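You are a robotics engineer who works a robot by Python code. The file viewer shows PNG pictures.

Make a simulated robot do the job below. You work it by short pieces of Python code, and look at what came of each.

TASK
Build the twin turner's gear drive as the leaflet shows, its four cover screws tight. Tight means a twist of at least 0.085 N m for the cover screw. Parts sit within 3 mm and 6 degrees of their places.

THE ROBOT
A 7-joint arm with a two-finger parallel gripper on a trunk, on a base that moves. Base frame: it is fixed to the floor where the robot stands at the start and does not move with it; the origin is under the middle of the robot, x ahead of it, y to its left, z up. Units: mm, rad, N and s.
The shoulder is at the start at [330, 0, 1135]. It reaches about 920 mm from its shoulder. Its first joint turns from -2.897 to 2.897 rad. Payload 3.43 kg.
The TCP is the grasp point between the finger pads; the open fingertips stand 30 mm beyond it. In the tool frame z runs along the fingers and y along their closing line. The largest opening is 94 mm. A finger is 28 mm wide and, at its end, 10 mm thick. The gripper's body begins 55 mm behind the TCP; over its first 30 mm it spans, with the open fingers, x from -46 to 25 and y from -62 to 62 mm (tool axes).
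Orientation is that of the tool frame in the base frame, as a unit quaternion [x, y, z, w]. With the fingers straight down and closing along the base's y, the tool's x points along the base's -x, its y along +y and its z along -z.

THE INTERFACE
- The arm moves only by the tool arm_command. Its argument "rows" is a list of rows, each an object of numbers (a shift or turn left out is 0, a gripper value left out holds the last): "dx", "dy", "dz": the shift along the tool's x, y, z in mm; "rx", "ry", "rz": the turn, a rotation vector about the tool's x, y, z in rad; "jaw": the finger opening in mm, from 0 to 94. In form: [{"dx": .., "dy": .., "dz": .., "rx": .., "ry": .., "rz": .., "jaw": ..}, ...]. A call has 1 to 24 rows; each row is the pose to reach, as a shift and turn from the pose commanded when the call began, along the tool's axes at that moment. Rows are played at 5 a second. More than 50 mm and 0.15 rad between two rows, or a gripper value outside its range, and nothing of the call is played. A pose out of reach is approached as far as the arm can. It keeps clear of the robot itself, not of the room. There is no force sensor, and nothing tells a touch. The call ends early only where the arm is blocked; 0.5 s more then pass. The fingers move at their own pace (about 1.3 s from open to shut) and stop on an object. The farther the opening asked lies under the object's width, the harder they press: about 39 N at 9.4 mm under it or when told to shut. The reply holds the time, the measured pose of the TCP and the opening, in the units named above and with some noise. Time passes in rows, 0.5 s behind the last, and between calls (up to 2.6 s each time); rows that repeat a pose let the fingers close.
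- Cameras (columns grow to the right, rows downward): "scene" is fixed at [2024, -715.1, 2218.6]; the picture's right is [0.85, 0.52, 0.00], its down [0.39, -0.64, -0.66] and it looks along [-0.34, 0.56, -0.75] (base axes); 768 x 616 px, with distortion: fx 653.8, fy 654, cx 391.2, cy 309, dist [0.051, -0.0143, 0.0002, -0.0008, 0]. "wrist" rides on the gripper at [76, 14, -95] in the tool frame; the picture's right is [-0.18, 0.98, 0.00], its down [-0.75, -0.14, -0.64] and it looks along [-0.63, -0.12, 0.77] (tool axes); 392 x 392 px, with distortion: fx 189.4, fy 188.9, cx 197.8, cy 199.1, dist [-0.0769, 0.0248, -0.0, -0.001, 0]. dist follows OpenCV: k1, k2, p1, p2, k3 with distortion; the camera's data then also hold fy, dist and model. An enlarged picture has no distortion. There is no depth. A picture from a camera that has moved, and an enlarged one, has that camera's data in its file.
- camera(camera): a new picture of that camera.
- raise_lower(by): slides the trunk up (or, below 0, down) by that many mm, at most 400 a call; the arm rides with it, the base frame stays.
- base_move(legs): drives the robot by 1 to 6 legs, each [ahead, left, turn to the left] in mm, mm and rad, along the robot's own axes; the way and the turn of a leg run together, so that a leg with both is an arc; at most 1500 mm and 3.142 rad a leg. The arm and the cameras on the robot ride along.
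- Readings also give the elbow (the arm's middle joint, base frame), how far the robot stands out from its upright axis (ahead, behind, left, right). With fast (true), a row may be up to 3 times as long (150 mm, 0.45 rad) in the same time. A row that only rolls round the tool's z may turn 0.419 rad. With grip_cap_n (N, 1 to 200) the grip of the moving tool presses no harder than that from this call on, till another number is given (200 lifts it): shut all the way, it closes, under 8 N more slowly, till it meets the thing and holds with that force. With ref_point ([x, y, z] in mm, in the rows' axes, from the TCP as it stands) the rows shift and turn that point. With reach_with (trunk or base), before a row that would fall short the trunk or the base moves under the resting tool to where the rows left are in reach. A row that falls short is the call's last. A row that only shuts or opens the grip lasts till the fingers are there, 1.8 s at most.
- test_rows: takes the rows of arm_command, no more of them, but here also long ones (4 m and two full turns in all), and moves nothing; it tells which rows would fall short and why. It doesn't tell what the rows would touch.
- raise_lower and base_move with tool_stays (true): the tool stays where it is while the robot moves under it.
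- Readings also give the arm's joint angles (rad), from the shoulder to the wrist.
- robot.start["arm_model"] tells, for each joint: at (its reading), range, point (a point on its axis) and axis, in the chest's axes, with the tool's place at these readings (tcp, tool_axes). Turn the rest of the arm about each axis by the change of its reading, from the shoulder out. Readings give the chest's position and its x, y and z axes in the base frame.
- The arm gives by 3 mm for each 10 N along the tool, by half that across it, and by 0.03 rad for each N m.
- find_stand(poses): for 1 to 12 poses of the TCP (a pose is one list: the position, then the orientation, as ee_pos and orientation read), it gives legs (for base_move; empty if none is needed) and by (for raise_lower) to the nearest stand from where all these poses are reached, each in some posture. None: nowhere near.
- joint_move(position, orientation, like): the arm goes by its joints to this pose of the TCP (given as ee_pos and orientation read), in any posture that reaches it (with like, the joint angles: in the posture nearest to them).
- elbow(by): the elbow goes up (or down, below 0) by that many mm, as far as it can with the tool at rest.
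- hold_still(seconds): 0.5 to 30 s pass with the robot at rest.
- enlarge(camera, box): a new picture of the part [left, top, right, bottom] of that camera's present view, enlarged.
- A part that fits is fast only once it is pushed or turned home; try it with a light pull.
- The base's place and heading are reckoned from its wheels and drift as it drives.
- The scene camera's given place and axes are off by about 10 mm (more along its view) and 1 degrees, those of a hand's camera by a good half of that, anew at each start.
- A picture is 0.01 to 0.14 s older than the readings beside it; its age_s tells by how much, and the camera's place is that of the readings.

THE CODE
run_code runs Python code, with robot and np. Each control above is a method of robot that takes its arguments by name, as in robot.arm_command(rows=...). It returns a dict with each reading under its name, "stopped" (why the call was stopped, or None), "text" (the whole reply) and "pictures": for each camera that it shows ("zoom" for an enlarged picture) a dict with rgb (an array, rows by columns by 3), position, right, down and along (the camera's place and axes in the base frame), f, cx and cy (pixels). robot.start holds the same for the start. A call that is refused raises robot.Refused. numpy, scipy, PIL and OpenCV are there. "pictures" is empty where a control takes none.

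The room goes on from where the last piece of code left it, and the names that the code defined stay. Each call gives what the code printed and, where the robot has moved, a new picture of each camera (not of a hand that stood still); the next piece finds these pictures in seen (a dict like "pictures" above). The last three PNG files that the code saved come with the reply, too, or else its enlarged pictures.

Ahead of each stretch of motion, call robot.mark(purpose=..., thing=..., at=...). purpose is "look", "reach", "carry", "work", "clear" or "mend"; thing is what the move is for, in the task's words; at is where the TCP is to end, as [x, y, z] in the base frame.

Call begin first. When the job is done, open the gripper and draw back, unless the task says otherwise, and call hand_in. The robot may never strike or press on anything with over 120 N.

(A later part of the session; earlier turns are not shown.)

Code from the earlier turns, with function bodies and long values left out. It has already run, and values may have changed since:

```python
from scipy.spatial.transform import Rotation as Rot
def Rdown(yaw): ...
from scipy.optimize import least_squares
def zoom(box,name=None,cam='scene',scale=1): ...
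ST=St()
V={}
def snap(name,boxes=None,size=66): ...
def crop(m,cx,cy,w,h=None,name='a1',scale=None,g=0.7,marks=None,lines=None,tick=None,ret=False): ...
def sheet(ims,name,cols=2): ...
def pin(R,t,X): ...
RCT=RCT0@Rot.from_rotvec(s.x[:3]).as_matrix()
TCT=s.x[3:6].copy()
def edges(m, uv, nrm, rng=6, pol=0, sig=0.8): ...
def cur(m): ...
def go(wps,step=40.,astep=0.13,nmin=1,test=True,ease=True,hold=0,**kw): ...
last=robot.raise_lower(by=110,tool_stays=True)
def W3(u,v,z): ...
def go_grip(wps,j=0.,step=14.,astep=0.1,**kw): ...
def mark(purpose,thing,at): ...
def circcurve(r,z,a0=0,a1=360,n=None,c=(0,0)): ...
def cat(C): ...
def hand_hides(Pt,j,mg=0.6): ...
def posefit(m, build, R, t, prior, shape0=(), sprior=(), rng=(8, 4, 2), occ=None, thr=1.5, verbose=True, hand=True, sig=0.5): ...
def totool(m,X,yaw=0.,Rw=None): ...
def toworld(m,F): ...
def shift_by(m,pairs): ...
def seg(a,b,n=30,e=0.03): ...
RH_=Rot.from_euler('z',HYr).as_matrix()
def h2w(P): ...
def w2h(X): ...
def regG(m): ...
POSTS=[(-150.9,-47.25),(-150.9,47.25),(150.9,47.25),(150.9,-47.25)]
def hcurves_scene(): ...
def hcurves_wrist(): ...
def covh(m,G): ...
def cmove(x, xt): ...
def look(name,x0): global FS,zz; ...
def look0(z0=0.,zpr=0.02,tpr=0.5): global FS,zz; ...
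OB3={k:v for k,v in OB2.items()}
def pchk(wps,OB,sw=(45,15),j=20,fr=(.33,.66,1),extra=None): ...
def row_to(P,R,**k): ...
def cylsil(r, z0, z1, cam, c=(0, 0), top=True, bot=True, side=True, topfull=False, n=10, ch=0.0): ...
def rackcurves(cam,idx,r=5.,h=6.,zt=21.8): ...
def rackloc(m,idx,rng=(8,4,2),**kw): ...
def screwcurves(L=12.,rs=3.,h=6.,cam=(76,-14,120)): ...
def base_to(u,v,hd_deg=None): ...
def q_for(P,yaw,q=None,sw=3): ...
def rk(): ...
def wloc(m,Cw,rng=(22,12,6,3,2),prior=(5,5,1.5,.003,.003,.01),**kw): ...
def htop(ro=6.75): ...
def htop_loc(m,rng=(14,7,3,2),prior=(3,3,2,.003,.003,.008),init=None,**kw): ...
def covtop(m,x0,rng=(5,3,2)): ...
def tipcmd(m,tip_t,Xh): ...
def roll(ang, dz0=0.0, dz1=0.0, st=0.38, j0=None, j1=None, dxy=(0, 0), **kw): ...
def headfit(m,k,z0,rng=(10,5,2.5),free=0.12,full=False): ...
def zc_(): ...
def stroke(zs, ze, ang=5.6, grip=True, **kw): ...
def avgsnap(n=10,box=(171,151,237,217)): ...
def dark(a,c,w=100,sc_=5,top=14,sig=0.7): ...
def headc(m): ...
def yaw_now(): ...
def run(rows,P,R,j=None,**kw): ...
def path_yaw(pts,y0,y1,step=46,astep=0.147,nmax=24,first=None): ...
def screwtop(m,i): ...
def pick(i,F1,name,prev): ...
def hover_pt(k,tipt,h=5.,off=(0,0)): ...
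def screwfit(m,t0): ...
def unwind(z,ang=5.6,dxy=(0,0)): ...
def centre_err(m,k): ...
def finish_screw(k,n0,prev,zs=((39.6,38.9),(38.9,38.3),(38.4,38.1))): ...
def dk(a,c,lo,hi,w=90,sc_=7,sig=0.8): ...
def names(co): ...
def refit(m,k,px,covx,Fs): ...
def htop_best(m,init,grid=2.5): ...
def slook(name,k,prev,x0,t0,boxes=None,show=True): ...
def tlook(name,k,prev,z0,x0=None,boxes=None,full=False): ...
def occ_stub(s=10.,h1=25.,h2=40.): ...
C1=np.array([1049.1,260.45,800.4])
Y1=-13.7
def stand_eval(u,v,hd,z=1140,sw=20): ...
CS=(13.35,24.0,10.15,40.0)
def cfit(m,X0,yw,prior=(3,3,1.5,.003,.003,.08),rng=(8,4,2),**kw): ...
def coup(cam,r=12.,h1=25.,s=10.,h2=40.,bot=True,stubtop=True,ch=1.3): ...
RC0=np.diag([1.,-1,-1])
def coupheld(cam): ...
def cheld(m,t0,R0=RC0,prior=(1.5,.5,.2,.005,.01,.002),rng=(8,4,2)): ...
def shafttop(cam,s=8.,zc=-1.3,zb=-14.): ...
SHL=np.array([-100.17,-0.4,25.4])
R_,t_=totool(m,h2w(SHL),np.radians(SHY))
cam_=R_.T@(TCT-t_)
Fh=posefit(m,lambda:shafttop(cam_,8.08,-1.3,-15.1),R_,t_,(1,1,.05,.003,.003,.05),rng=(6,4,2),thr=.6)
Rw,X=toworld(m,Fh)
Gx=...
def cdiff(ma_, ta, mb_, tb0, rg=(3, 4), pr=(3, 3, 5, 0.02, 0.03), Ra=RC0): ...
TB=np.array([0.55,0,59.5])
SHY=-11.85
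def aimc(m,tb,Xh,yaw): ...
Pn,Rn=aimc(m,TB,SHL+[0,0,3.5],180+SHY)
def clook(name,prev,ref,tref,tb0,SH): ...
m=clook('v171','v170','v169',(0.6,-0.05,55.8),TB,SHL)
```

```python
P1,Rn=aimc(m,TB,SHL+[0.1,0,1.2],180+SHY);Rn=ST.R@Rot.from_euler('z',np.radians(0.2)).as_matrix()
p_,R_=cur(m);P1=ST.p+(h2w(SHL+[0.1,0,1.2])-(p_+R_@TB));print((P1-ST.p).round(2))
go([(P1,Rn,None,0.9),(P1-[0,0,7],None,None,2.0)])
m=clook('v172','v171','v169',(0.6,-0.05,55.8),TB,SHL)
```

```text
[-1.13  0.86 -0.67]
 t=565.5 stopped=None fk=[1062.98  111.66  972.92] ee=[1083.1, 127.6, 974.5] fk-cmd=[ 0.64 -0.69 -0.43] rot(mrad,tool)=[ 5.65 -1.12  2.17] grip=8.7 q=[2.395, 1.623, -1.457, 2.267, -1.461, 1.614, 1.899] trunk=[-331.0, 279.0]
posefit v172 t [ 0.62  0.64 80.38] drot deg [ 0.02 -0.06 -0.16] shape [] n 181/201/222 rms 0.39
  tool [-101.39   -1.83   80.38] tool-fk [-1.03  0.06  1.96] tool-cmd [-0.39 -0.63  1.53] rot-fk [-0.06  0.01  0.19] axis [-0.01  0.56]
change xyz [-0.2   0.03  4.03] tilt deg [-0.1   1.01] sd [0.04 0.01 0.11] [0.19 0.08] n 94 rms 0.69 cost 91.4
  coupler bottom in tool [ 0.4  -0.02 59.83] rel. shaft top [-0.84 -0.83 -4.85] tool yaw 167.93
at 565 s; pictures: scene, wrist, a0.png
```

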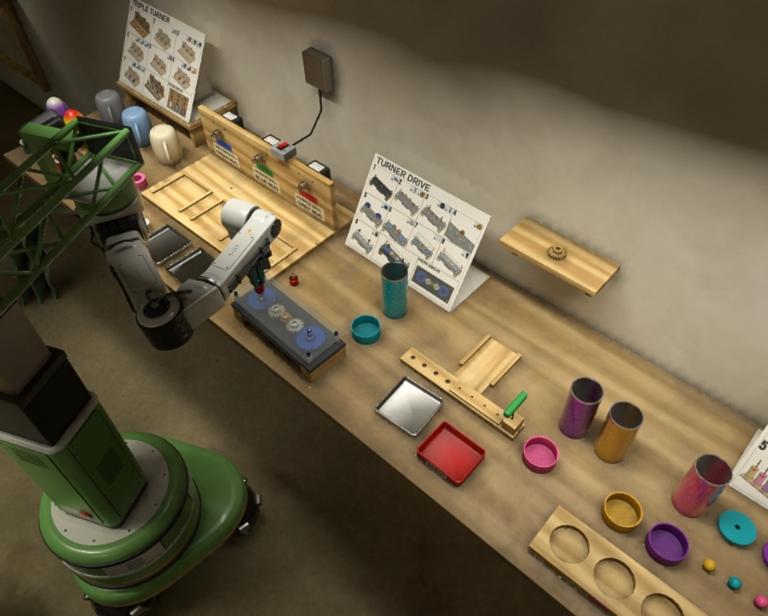

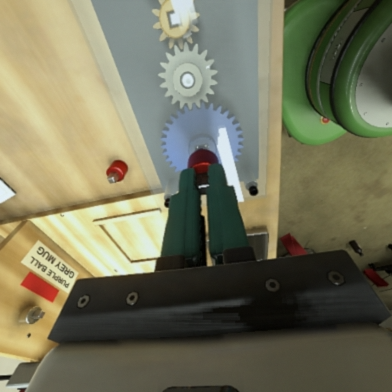

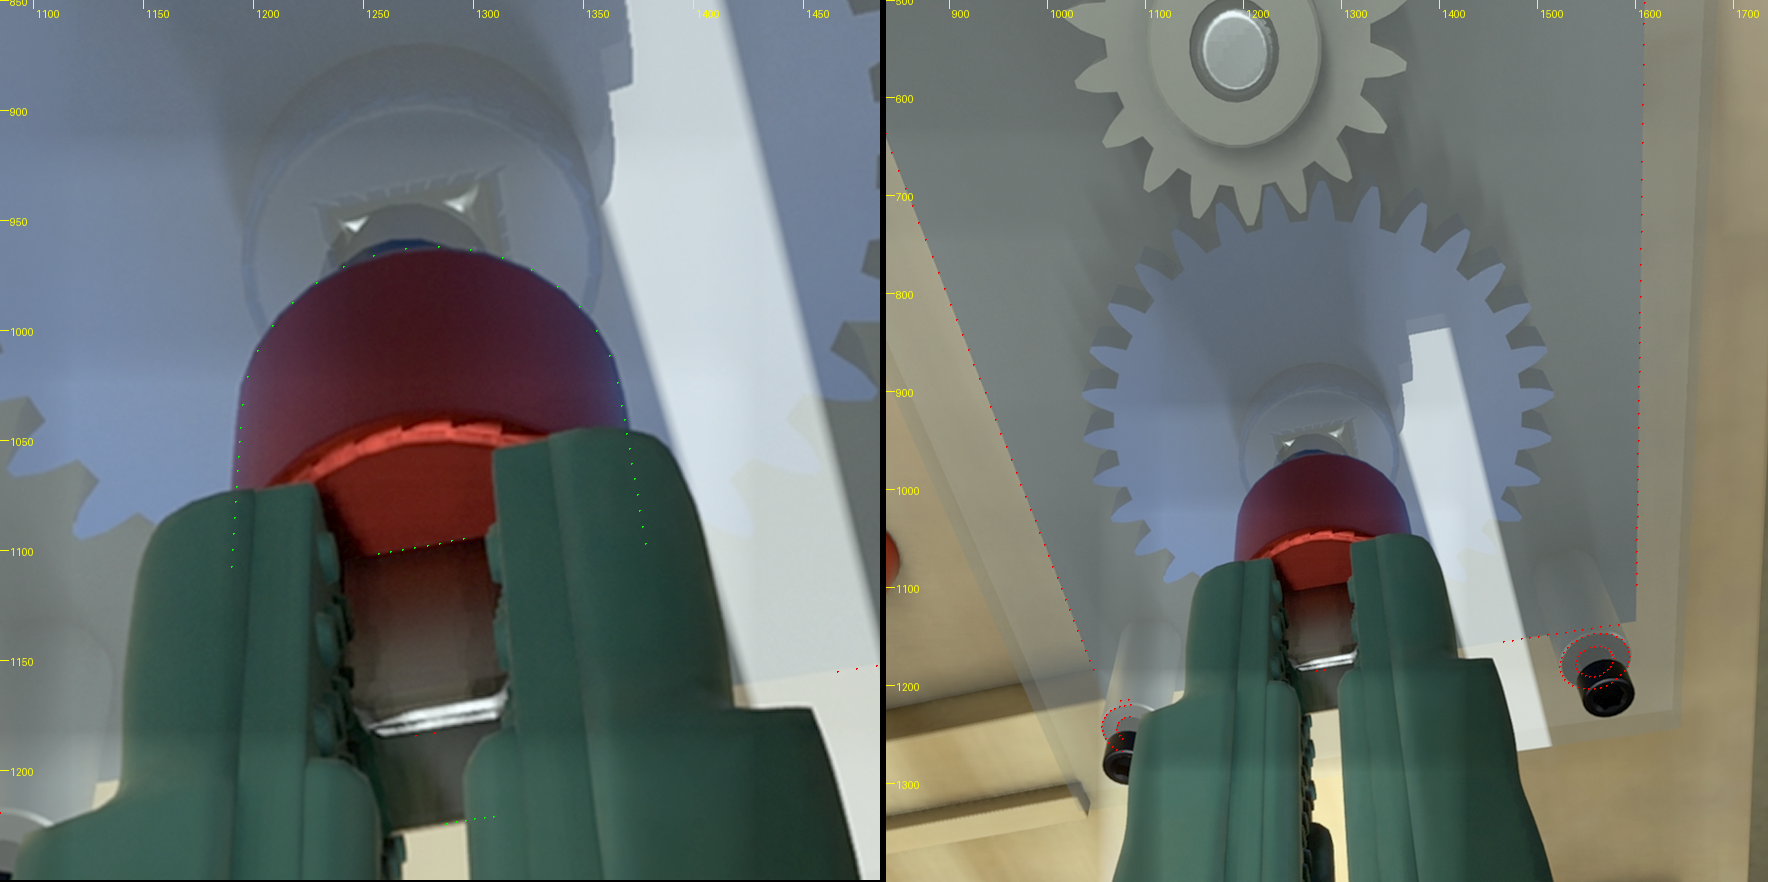

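```python
mark('work','red coupler, push home on the left shaft',ST.p-[0,0,11])
go([(ST.p+RH_@[0.5,0.55,-2],None,None,2.0),(ST.p+RH_@[0.55,0.6,-8],None,None,2.5)])
m=clook('v173','v172','v169',(0.6,-0.05,55.8),TB,SHL)
```

```text
t=566.7 stopped=None fk=[1063.05  112.88  964.34] ee=[1083.7, 126.2, 965.4] fk-cmd=[ 0.06  0.05 -1.02] rot(mrad,tool)=[ 4.83 -2.67 -1.83] grip=8.7 q=[2.391, 1.611, -1.478, 2.267, -1.482, 1.606, 1.897] trunk=[-331.0, 279.0]
posefit v173 t [-0.2   1.04 71.75] drot deg [-0.02  0.07  0.23] shape [] n 174/199/215 rms 0.37
  tool [-100.6    -0.85   71.76] tool-fk [-0.14 -0.36  1.92] tool-cmd [-0.08 -0.31  0.91] rot-fk [-0.06 -0.07 -0.04] axis [-0.03  0.53]
change xyz [-0.2   0.03  4.04] tilt deg [-0.12  1.02] sd [0.04 0.01 0.11] [0.19 0.07] n 100 rms 0.39 cost 39.9
  coupler bottom in tool [ 0.4  -0.02 59.84] rel. shaft top [ -0.06   0.12 -13.48] tool yaw 167.93
at 567 s; pictures: scene, wrist, a0.png
```

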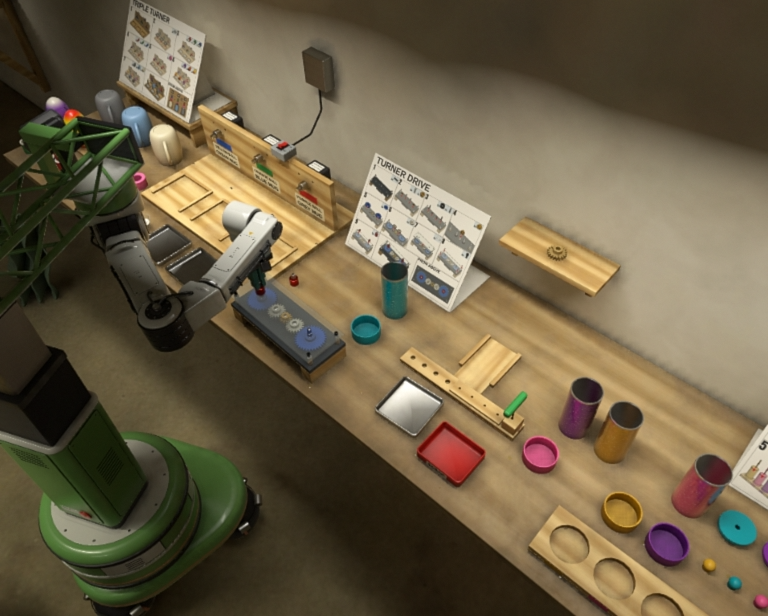

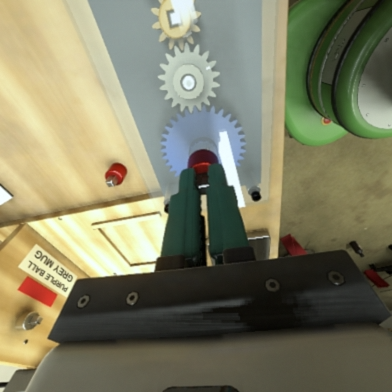

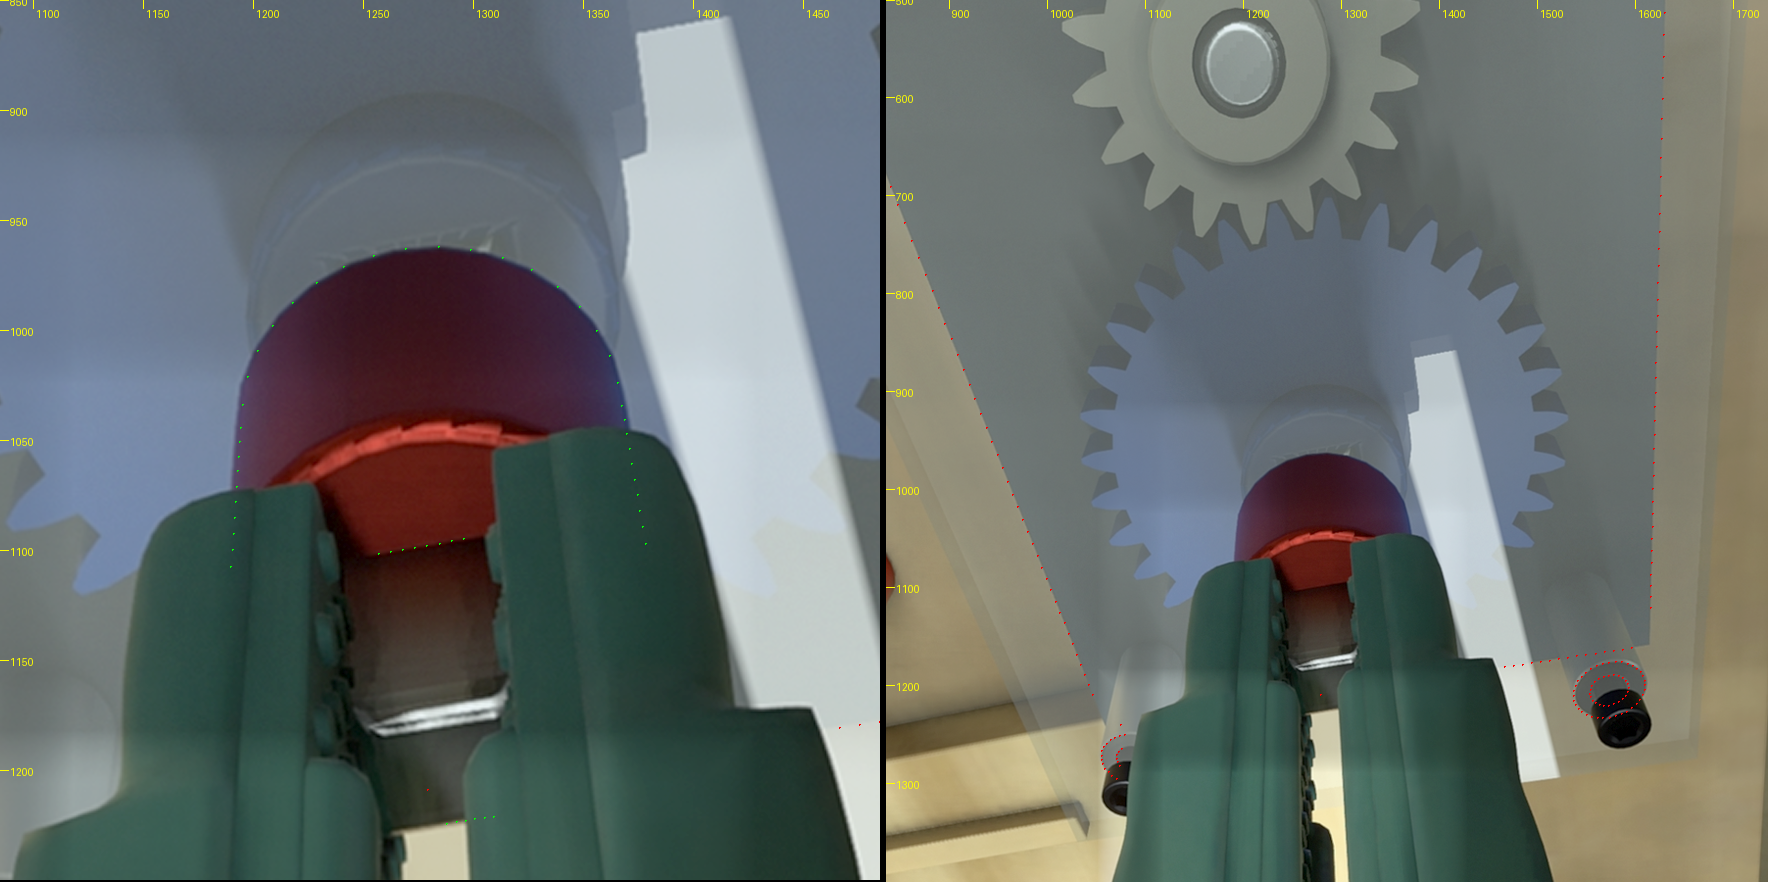

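```python
go([(ST.p+[0,0,-5.5],None,None,1.6)])
m=clook('v174','v173','v169',(0.6,-0.05,55.8),TB,SHL)
```

```text
t=567.8 stopped=None fk=[1062.25  112.76  961.21] ee=[1083.3, 127.7, 962.8] fk-cmd=[-0.74 -0.06  1.36] rot(mrad,tool)=[ 6.54 -0.52 -1.03] grip=8.7 q=[2.391, 1.607, -1.485, 2.272, -1.492, 1.602, 1.902] trunk=[-331.0, 279.0]
posefit v174 t [-0.15  0.49 68.51] drot deg [ 0.11  0.03 -0.05] shape [] n 175/197/219 rms 0.38
  tool [-101.35   -1.27   68.51] tool-fk [-0.16 -0.49  1.8 ] tool-cmd [-0.9  -0.56  3.16] rot-fk [-0.17 -0.07  0.01] axis [0.12 0.52]
change xyz [-0.21  0.04  4.08] tilt deg [-0.14  1.05] sd [0.04 0.01 0.11] [0.19 0.07] n 100 rms 0.41 cost 40.1
  coupler bottom in tool [ 0.39 -0.01 59.88] rel. shaft top [ -0.67  -0.31 -16.76] tool yaw 167.93
at 568 s; pictures: scene, wrist, a0.png
```

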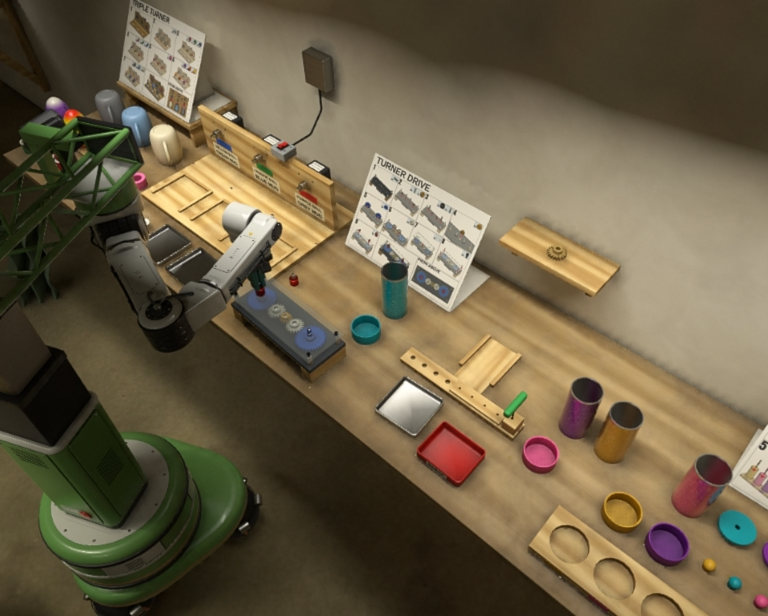

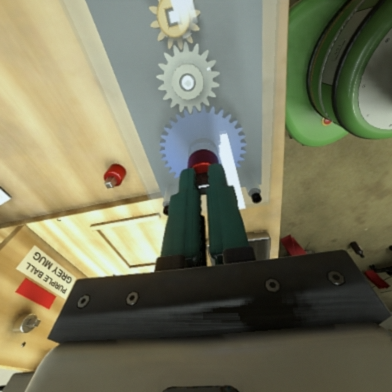

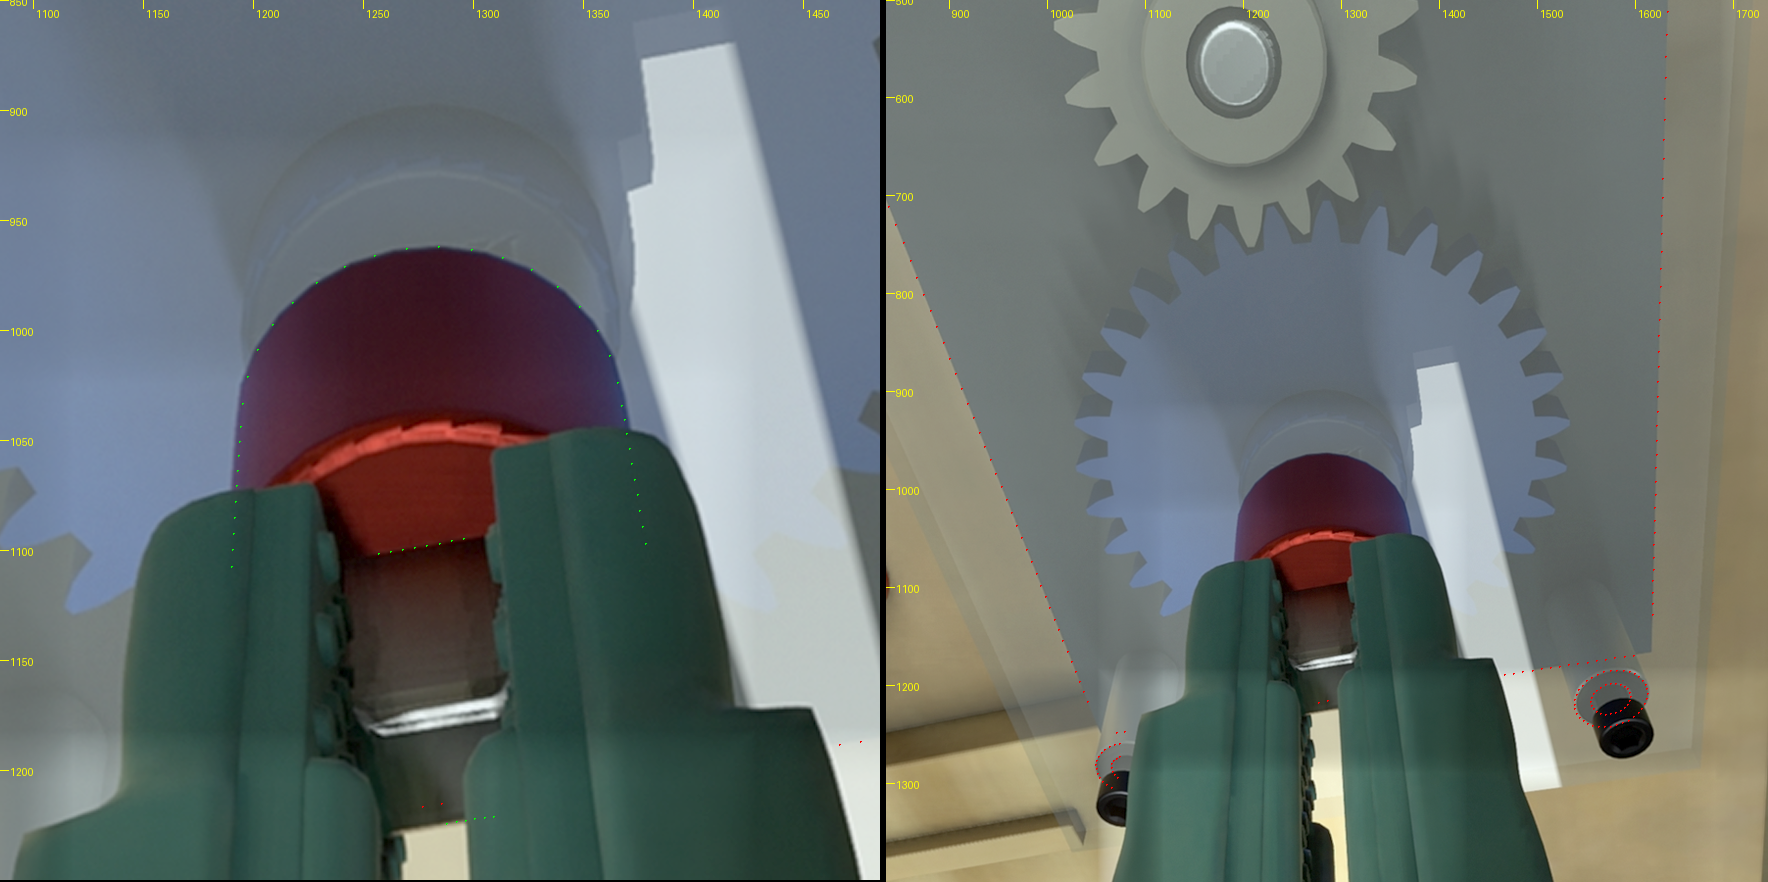

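```python
go([(ST.p+[0,0,-3.0],None,None,1.6)])
m=clook('v175','v174','v169',(0.6,-0.05,55.8),TB,SHL)
```

```text
t=568.4 stopped=None fk=[1062.3   112.4   960.96] ee=[1083.4, 127.8, 962.8] fk-cmd=[-0.7  -0.42  4.11] rot(mrad,tool)=[ 4.98 -1.24 -0.08] grip=8.9 q=[2.391, 1.607, -1.487, 2.271, -1.492, 1.602, 1.902] trunk=[-331.0, 279.0]
posefit v175 t [-0.08  1.03 68.44] drot deg [-0.06 -0.01 -0.06] shape [] n 174/203/217 rms 0.37
  tool [-101.24   -1.17   68.45] tool-fk [-0.07 -0.06  1.99] tool-cmd [-0.77 -0.48  6.1 ] rot-fk [-0.11 -0.07  0.07] axis [0.07 0.49]
change xyz [-0.2   0.06  4.04] tilt deg [-0.11  1.02] sd [0.04 0.01 0.11] [0.19 0.07] n 100 rms 0.41 cost 42.1
  coupler bottom in tool [ 0.4   0.01 59.84] rel. shaft top [ -0.6   -0.26 -16.79] tool yaw 167.94
at 568 s; pictures: scene, wrist, a0.png
```

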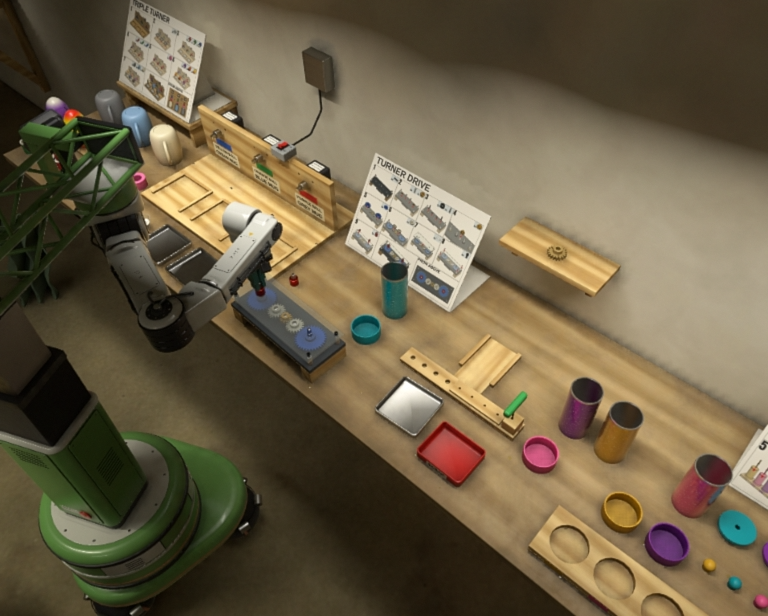

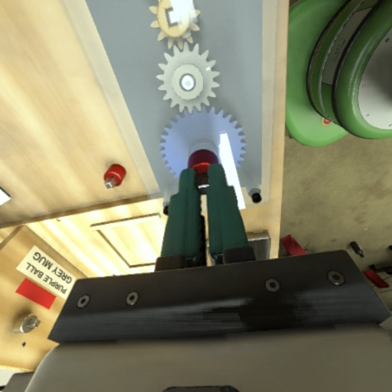

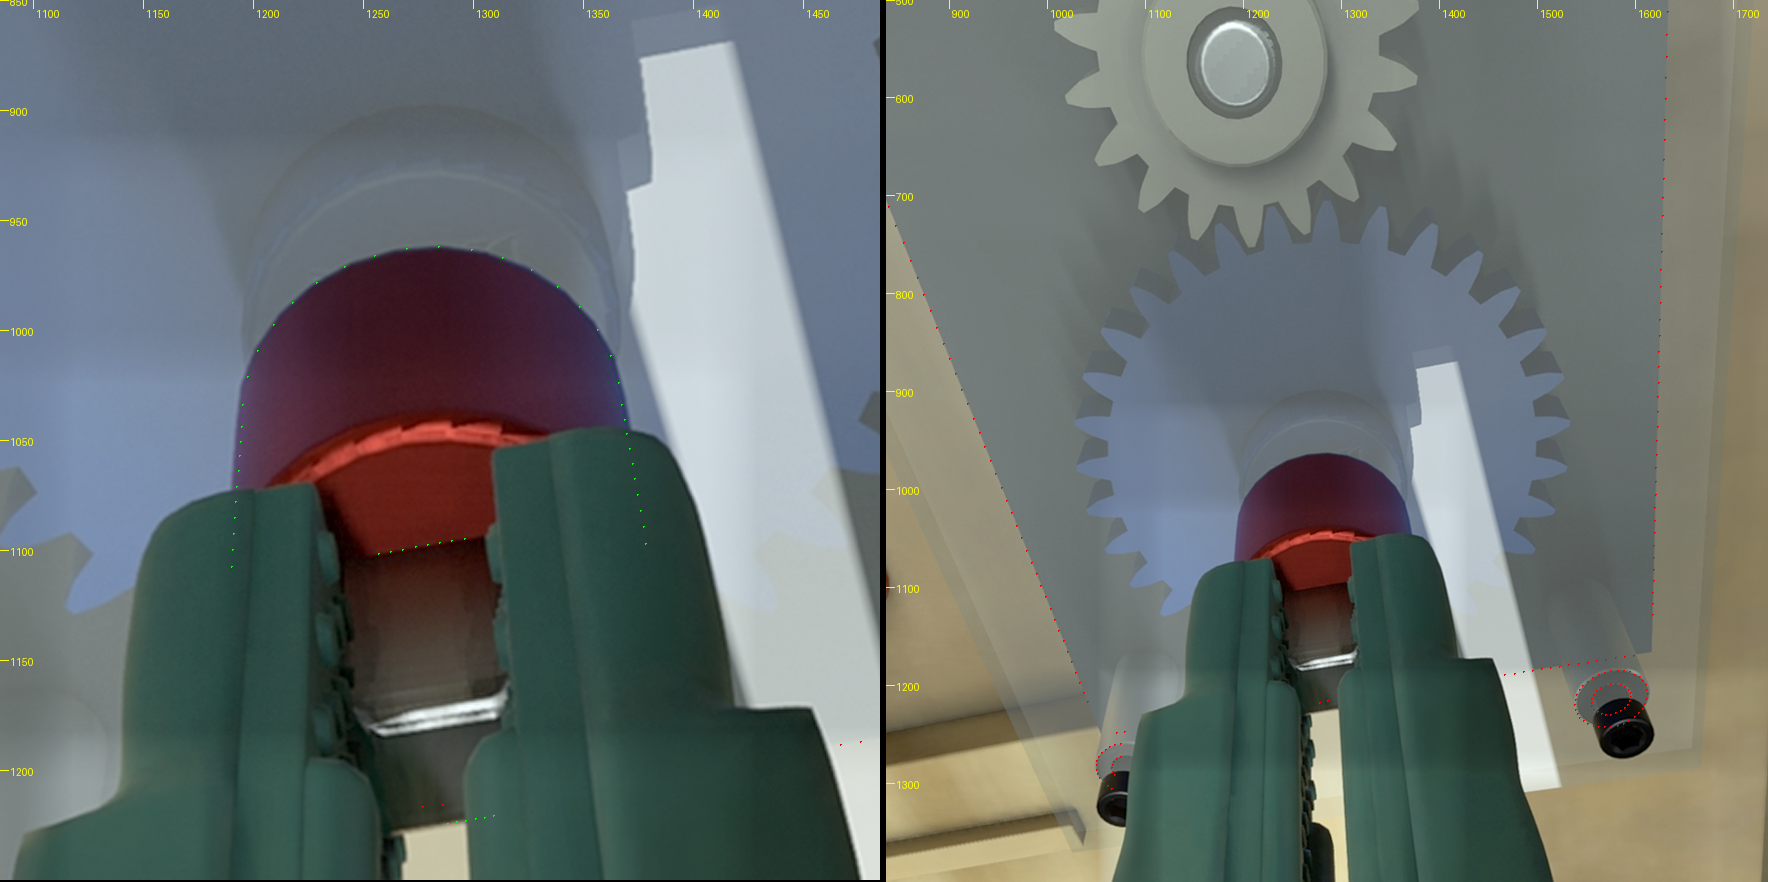

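```python
Pg=C1+[0,0,63.0]-[0,0,1.5]
y0=yaw_now()%360;print(y0)
up=ST.p+[0,0,5]
pts=[(ST.p+[0,0,36],14),(W3(-125,105,985),40),(Pg+[0,0,60],35),(Pg+[0,0,14],24),(Pg,8)]
first=[row_to(up,ST.R) if False else dict(dz=-5.0),dict(dz=-5.0,jaw=26.)]
rows,P,R=path_yaw(pts,y0,180+Y1,first=first);print(len(rows),[round(r_['dz'],1) for r_ in rows],robot.test_rows(rows=rows)['text'])
OB4=dict(OB3);OB4['housing']=((-175,-71,800),(175,84,907));OB4['cplL']=((-110,-9,900),(-82,19,946))
pchk([(p_[0],Rdown(np.radians(167))) for p_ in pts],OB4,sw=(5,10),j=26,fr=(.5,1))
```

```text
167.85878810285158
14 [-5.0, -5.0, -12.9, -25.8, -35.4, -32.4, -29.5, -17.9, 8.7, 35.2, 57.3, 79.5, 88.3, 95.7] every row is in reach
[-95.7   4.9 974.9] [ 2.4   1.73 -1.52  2.26 -1.42  1.51  1.89]  [(-1.2, 'fing', 'cplL'), (24.8, 'fing', 'shafts')] (24.7, 'upper', 'col')
[-95.7   4.9 992.9] [ 2.4   1.76 -1.48  2.25 -1.37  1.52  1.89]  [(16.9, 'fing', 'cplL'), (42.9, 'fing', 'shafts')] (24.5, 'upper', 'col')
[-110.3   55.   988.9] [ 2.23  1.76 -1.51  2.18 -1.38  1.51  1.99]  [(17.8, 'fing', 'cplL'), (42.2, 'fing', 'shafts')] (59.5, 'upper', 'col')
[-125.  105.  985.] [ 2.06  1.76 -1.54  2.08 -1.39  1.51  2.05]  [(48.0, 'fing', 'housing'), (62.4, 'fing', 'cplL')] (91.0, 'upper', 'col')
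[-129.5  126.6  953.4] [ 1.99  1.72 -1.61  2.04 -1.45  1.47  2.08]  [(25.0, 'fing', 'housing'), (77.2, 'fing', 'cplL')] (104.0, 'upper', 'col')
[-134.   148.2  921.9] [ 1.92  1.68 -1.67  1.99 -1.51  1.43  2.09]  [(35.8, 'fing', 'housing'), (70.7, 'body', 'housing')] (114.8, 'upper', 'col')
[-134.   148.2  898.9] [ 1.91  1.65 -1.72  1.98 -1.55  1.4   2.1 ]  [(33.3, 'fing', 'housing'), (49.2, 'body', 'housing')] (115.8, 'upper', 'col')
[-134.   148.2  875.9] [ 1.91  1.63 -1.76  1.97 -1.59  1.37  2.1 ]  [(28.1, 'body', 'housing'), (33.3, 'fing', 'housing')] (116.9, 'upper', 'col')
[-134.   148.2  868.9] [ 1.9   1.62 -1.78  1.97 -1.6   1.36  2.1 ]  [(22.5, 'body', 'housing'), (33.3, 'fing', 'housing')] (117.5, 'upper', 'col')
[-134.   148.2  861.9] [ 1.9   1.62 -1.8   1.97 -1.61  1.34  2.1 ]  [(17.8, 'body', 'housing'), (33.3, 'fing', 'housing')] (118.0, 'upper', 'col')
at 568 s; pictures: scene, wrist
```

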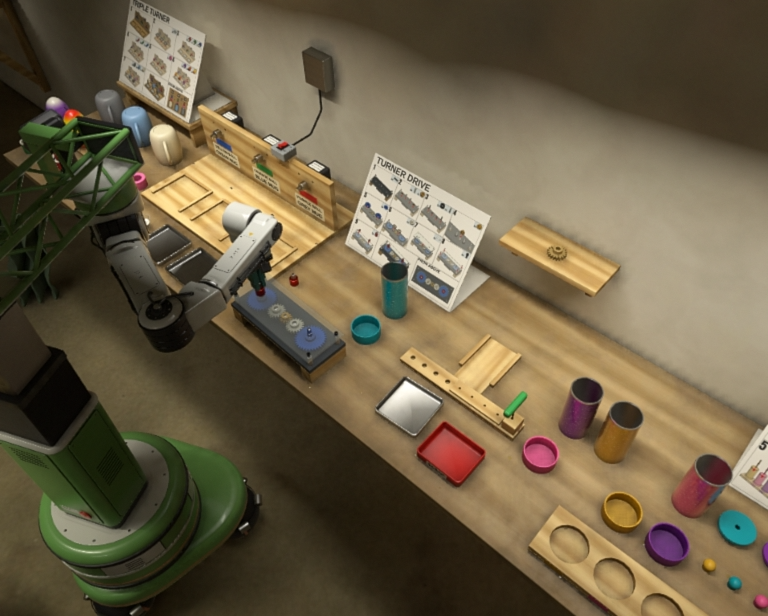

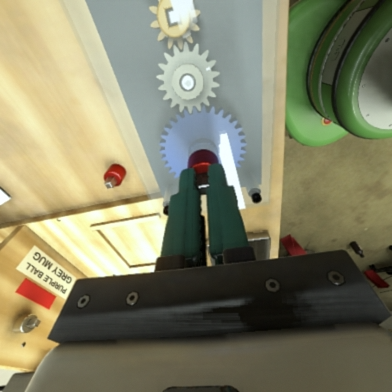

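```python
mark('reach','red coupler (second) behind the drive',C1+[0,0,60])
run(rows,P,R,26.)
m=snap('v176');X0=C1+[0,0,-2];F=cfit(m,X0,Y1,prior=(4,4,2,.003,.003,.04),rng=(20,10,5,2))
crop(m,1285,1100,400,name='a0',g=0.8,lines=[(F['uv'],(0,255,0))]);print(np.degrees(Rot.from_matrix(F['R']@RC0).as_rotvec()).round(2))
ZH2=zoom((235,268,295,316),'l1')
```

```text
t=572.1 stopped=None fk=[1049.55  262.08  862.5 ] ee=[1075.3, 276.9, 861.9] fk-cmd=[0.45 1.63 0.6 ] rot(mrad,tool)=[-3.08 -1.07 -1.34] grip=25.8 q=[1.922, 1.485, -1.716, 1.962, -1.707, 1.468, 2.098] trunk=[-331.0, 279.0]
posefit v176 t [ 0.81  1.86 62.08] drot deg [ 0.12 -0.    0.15] shape [] n 75/82/93 rms 0.51
   coupler [1049.9   260.22  800.41] [-133.2  148.1  800.4] yaw -13.55
[-0.01  0.03 -0.07]
at 572 s; pictures: scene, wrist, a0.png, l1.png
```

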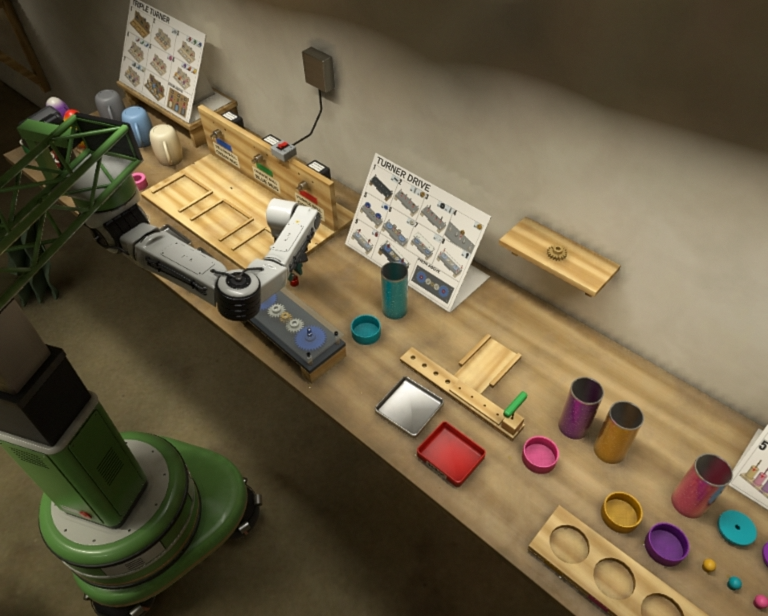

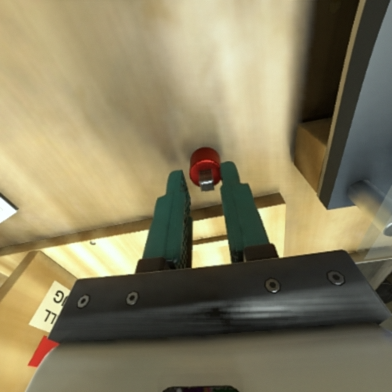

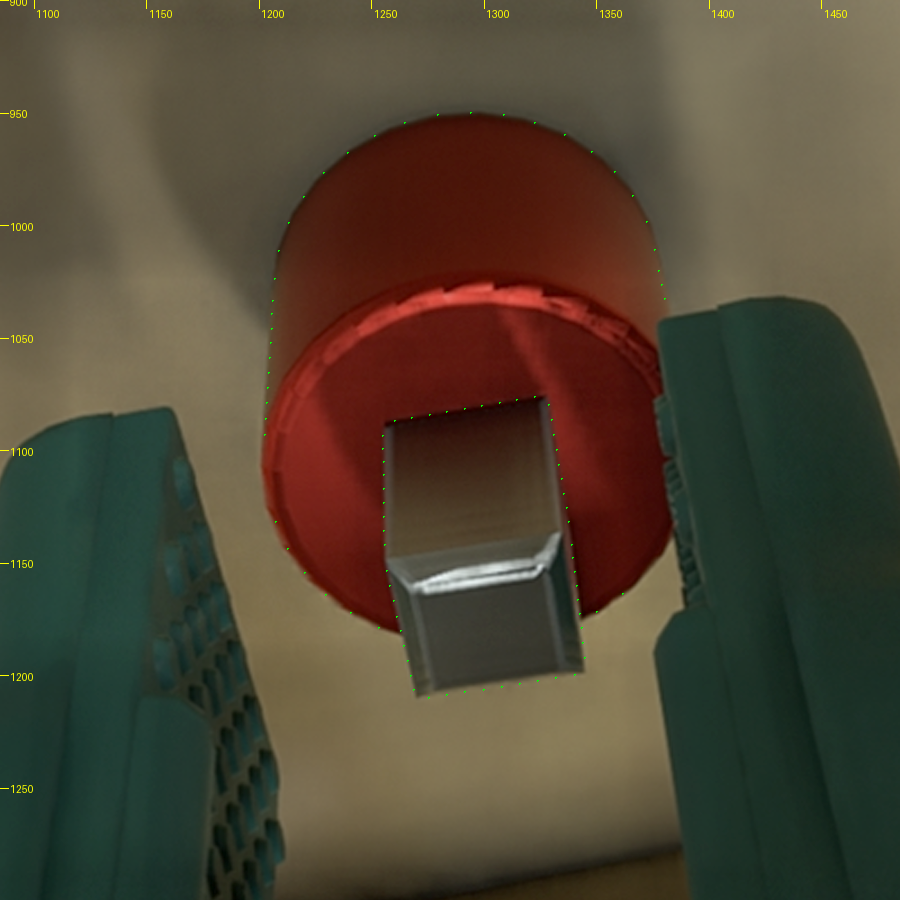

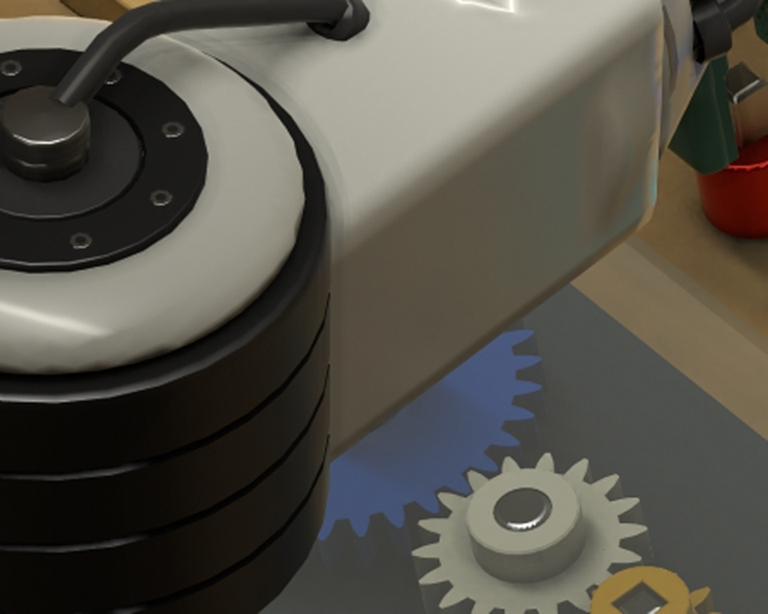

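```python
F176=F
Pn=ST.p+ST.R@[0.7,1.7,2.3]
go_grip([(Pn,None,None,3.2)],0.,7);print(last['grip_width'])
m=snap('v177');zb_=m['fk'][0][2]-F176['X'][2];print('bottom by fk',zb_)
G1=cheld(m,(0.1,0,zb_),prior=(1.5,.5,.3,.005,.005,.002))
t_,Rr_=cdiff(V['v169'],(0.6,-0.05,55.8),m,G1['t'])
crop(m,1285,1110,320,name='a0',g=0.7,lines=[(G1['uv'],(0,255,0))])
```

```text
t=573.0 stopped=None fk=[1050.83  260.51  860.36] ee=[1076.3, 276.3, 860.0] fk-cmd=[1.45 1.87 0.77] rot(mrad,tool)=[-3.19 -0.88 -1.08] grip=8.8 q=[1.927, 1.484, -1.721, 1.962, -1.71, 1.464, 2.094] trunk=[-338.0, 272.0]
8.8
bottom by fk 59.94486903140421
posefit v177 t [-0.65  0.15 59.83] drot deg [-0.04 -0.08 -0.01] shape [] n 28/31/37 rms 0.28
   in tool [-0.65  0.15 59.83] rot [-0.04  0.08  0.01]
change xyz [-2.02  0.35  5.97] tilt deg [-1.12  0.97] sd [0.05 0.02 0.13] [0.24 0.08] n 100 rms 0.31 cost 62.8
at 573 s; pictures: scene, wrist, a0.png
```

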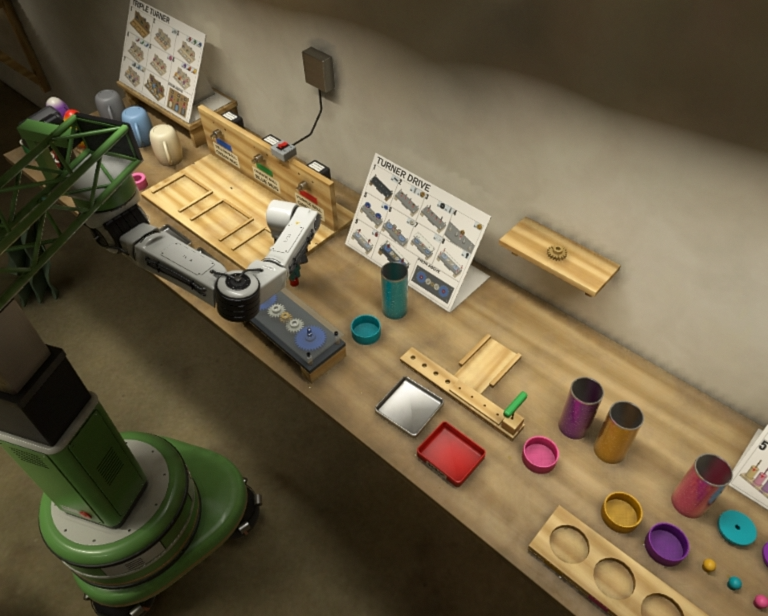

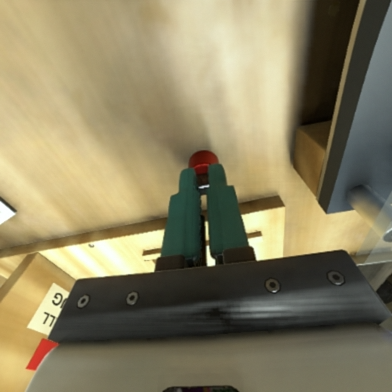

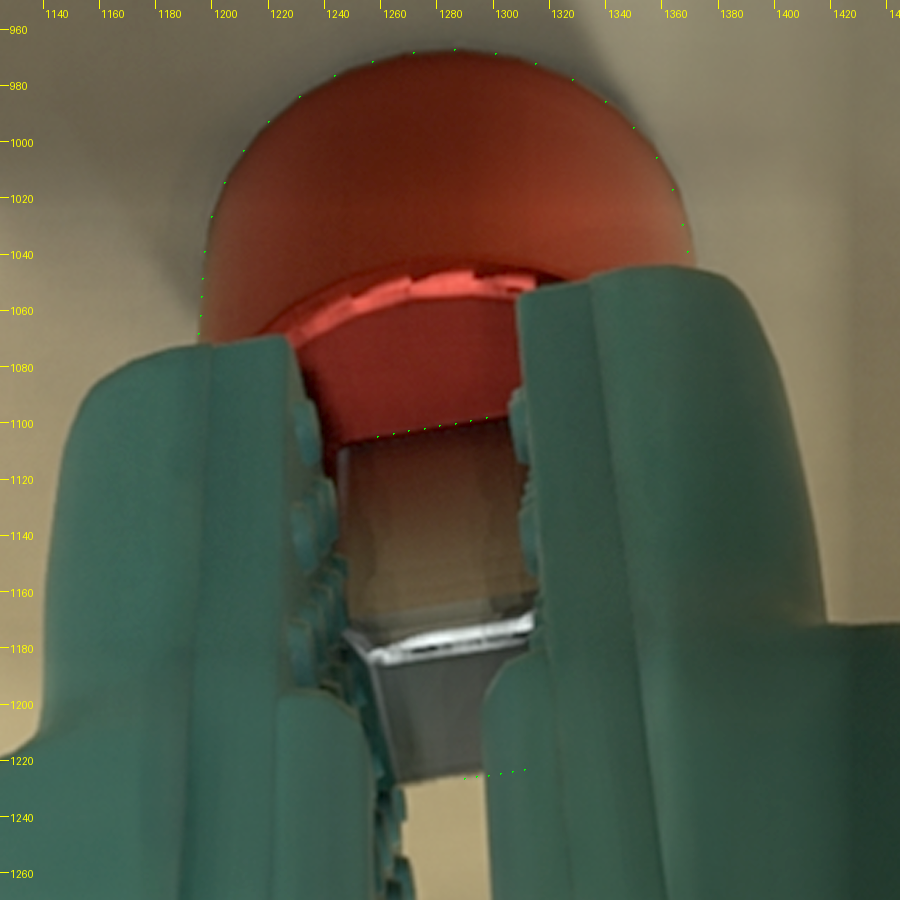

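```python
SHR=np.array([100.2,0.45,25.4]);TB1=np.array([-0.65,0.1,59.85])
Rp=Rdown(np.radians(180+SHY));Ph=h2w(SHR+[-11,0,18])-Rp@TB1-[0,0,1]
y0=yaw_now()%360
pts=[(ST.p+[0,0,25],14),(ST.p+[3,0,80],35),(W3(-70,130,995),None),(W3(50,35,1008),None),(Ph+[0,0,6],25),(Ph,8)]
rows,P,R=path_yaw(pts,y0,180+SHY);print(len(rows))
mark('carry','red coupler (second) to the right shaft',h2w(SHR+[0,0,-15+59.85]))
run(rows,P,R)
m=snap('v178');F=htop_best(m,'v175',grid=3.5)
R_,t_=totool(m,h2w(SHR),np.radians(SHY));cam_=R_.T@(TCT-t_)
Fh=posefit(m,lambda:shafttop(cam_,8.08,-1.3,-15.1),R_,t_,(1,1,.05,.003,.003,.05),rng=(8,4,2),thr=.6);Rw,X=toworld(m,Fh);print('shaft',w2h(X).round(2),np.degrees(np.arctan2(Rw[1,0],Rw[0,0])).round(2))
t_,Rr_=cdiff(V['v177'],TB1,m,TB1);Gx=cheld(m,TB1,prior=(1.5,.5,.3,.005,.005,.002))
sheet([crop(m,1285,1030,420,ret=True,scale=2.1,g=0.7,lines=[Fh['uv'],(Gx['uv'],(0,255,0))]),crop(m,1285,900,1100,ret=True,scale=0.8,g=0.7,lines=[F['uv']])],'a0',2)
```

```text
12
 t=575.9 stopped=None fk=[1250.33   75.36  995.36] ee=[1268.6, 83.9, 995.9] fk-cmd=[ 0.86  1.23 -1.39] rot(mrad,tool)=[3.16 0.25 4.6 ] grip=8.8 q=[2.442, 1.637, -1.477, 1.709, -1.491, 1.646, 1.292] trunk=[-338.0, 272.0]
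posefit v178 t [ -0.02   1.74 102.37] drot deg [-0.26 -0.26 -0.01] shape [] n 244/280/341 rms 0.35
  tool [ 90.59   2.44 102.38] tool-fk [0.26 0.47 1.53] tool-cmd [1.12 1.69 0.13] rot-fk [0.2  0.13 0.08] axis [-0.11  0.64]
posefit v178 t [ 9.32  2.93 76.94] drot deg [ 0.11  0.05 -0.05] shape [] n 64/66/72 rms 0.37
shaft [99.77  0.38 25.39] -11.9
change xyz [-0.07 -0.02  0.23] tilt deg [0.01 0.1 ] sd [0.06 0.02 0.14] [0.18 0.08] n 103 rms 0.29 cost 61.5
posefit v178 t [-0.51  0.23 59.62] drot deg [-0.03 -0.06  0.  ] shape [] n 30/31/35 rms 0.36
   in tool [-0.51  0.23 59.62] rot [-0.03  0.06 -0.  ]
at 576 s; pictures: scene, wrist, a0.png
```

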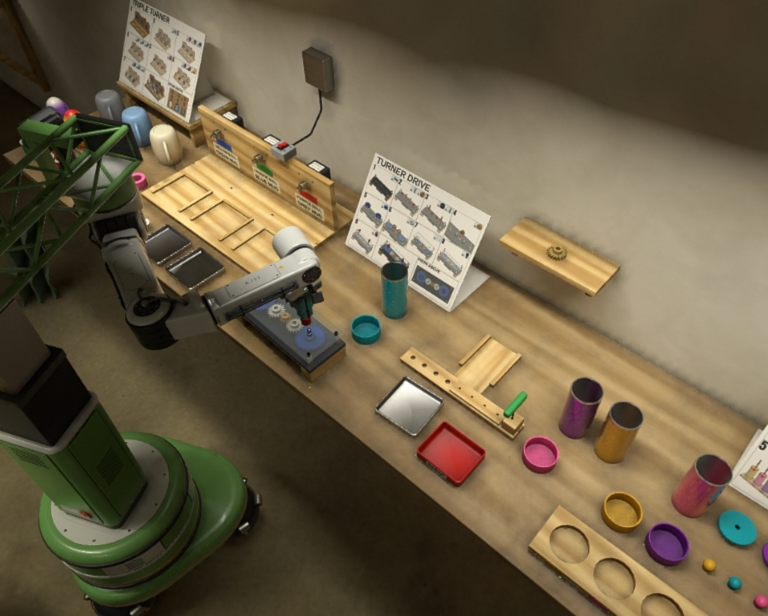

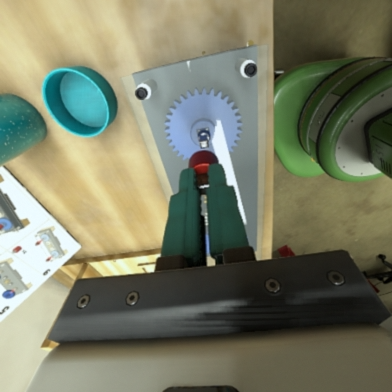

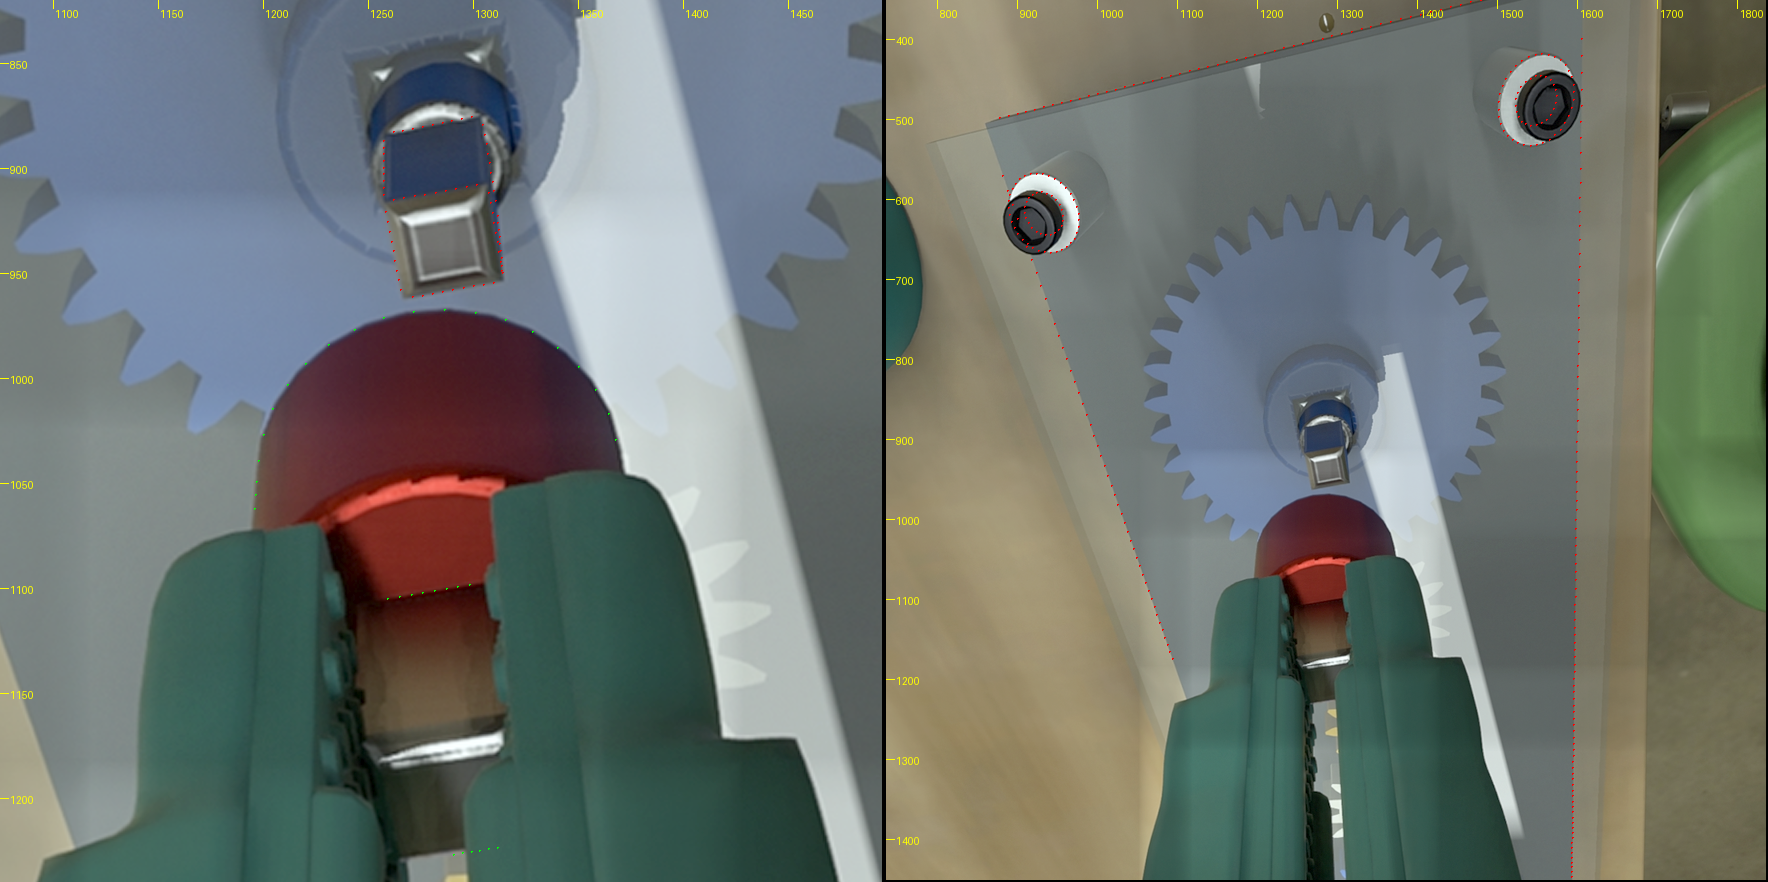

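```python
SHR=np.array([99.8,0.38,25.4]);TB1=np.array([-0.6,0.12,59.85])
p_,R_=cur(m);Pn=ST.p+(h2w(SHR+[0,0,3.2])-(p_+R_@TB1));print((Pn-ST.p).round(2))
go([(Pn+[0,0,6],None,None,7),(Pn,None,None,4)])
m=clook('v179','v178','v178',TB1,TB1,SHR)
```

```text
[  9.16  -4.63 -13.94]
 t=577.4 stopped=None fk=[1260.12   69.62  982.63] ee=[1277.7, 77.9, 981.7] fk-cmd=[ 1.5   0.12 -0.18] rot(mrad,tool)=[3.95 1.53 5.25] grip=8.8 q=[2.447, 1.62, -1.496, 1.684, -1.513, 1.63, 1.26] trunk=[-338.0, 272.0]
posefit v179 t [ 0.62  1.   88.97] drot deg [ 0.05  0.12 -0.06] shape [] n 259/293/326 rms 0.32
  tool [100.62  -1.12  88.98] tool-fk [-0.47  0.63  0.85] tool-cmd [1.03 0.75 0.66] rot-fk [0.12 0.02 0.14] axis [0.08 0.64]
change xyz [ 0.13 -0.01 -0.37] tilt deg [ 0.27 -0.17] sd [0.04 0.01 0.1 ] [0.15 0.06] n 108 rms 0.56 cost 77.2
  coupler bottom in tool [-0.47  0.11 59.48] rel. shaft top [ 0.44 -0.95  4.11] tool yaw 167.99
at 577 s; pictures: scene, wrist, a0.png
```

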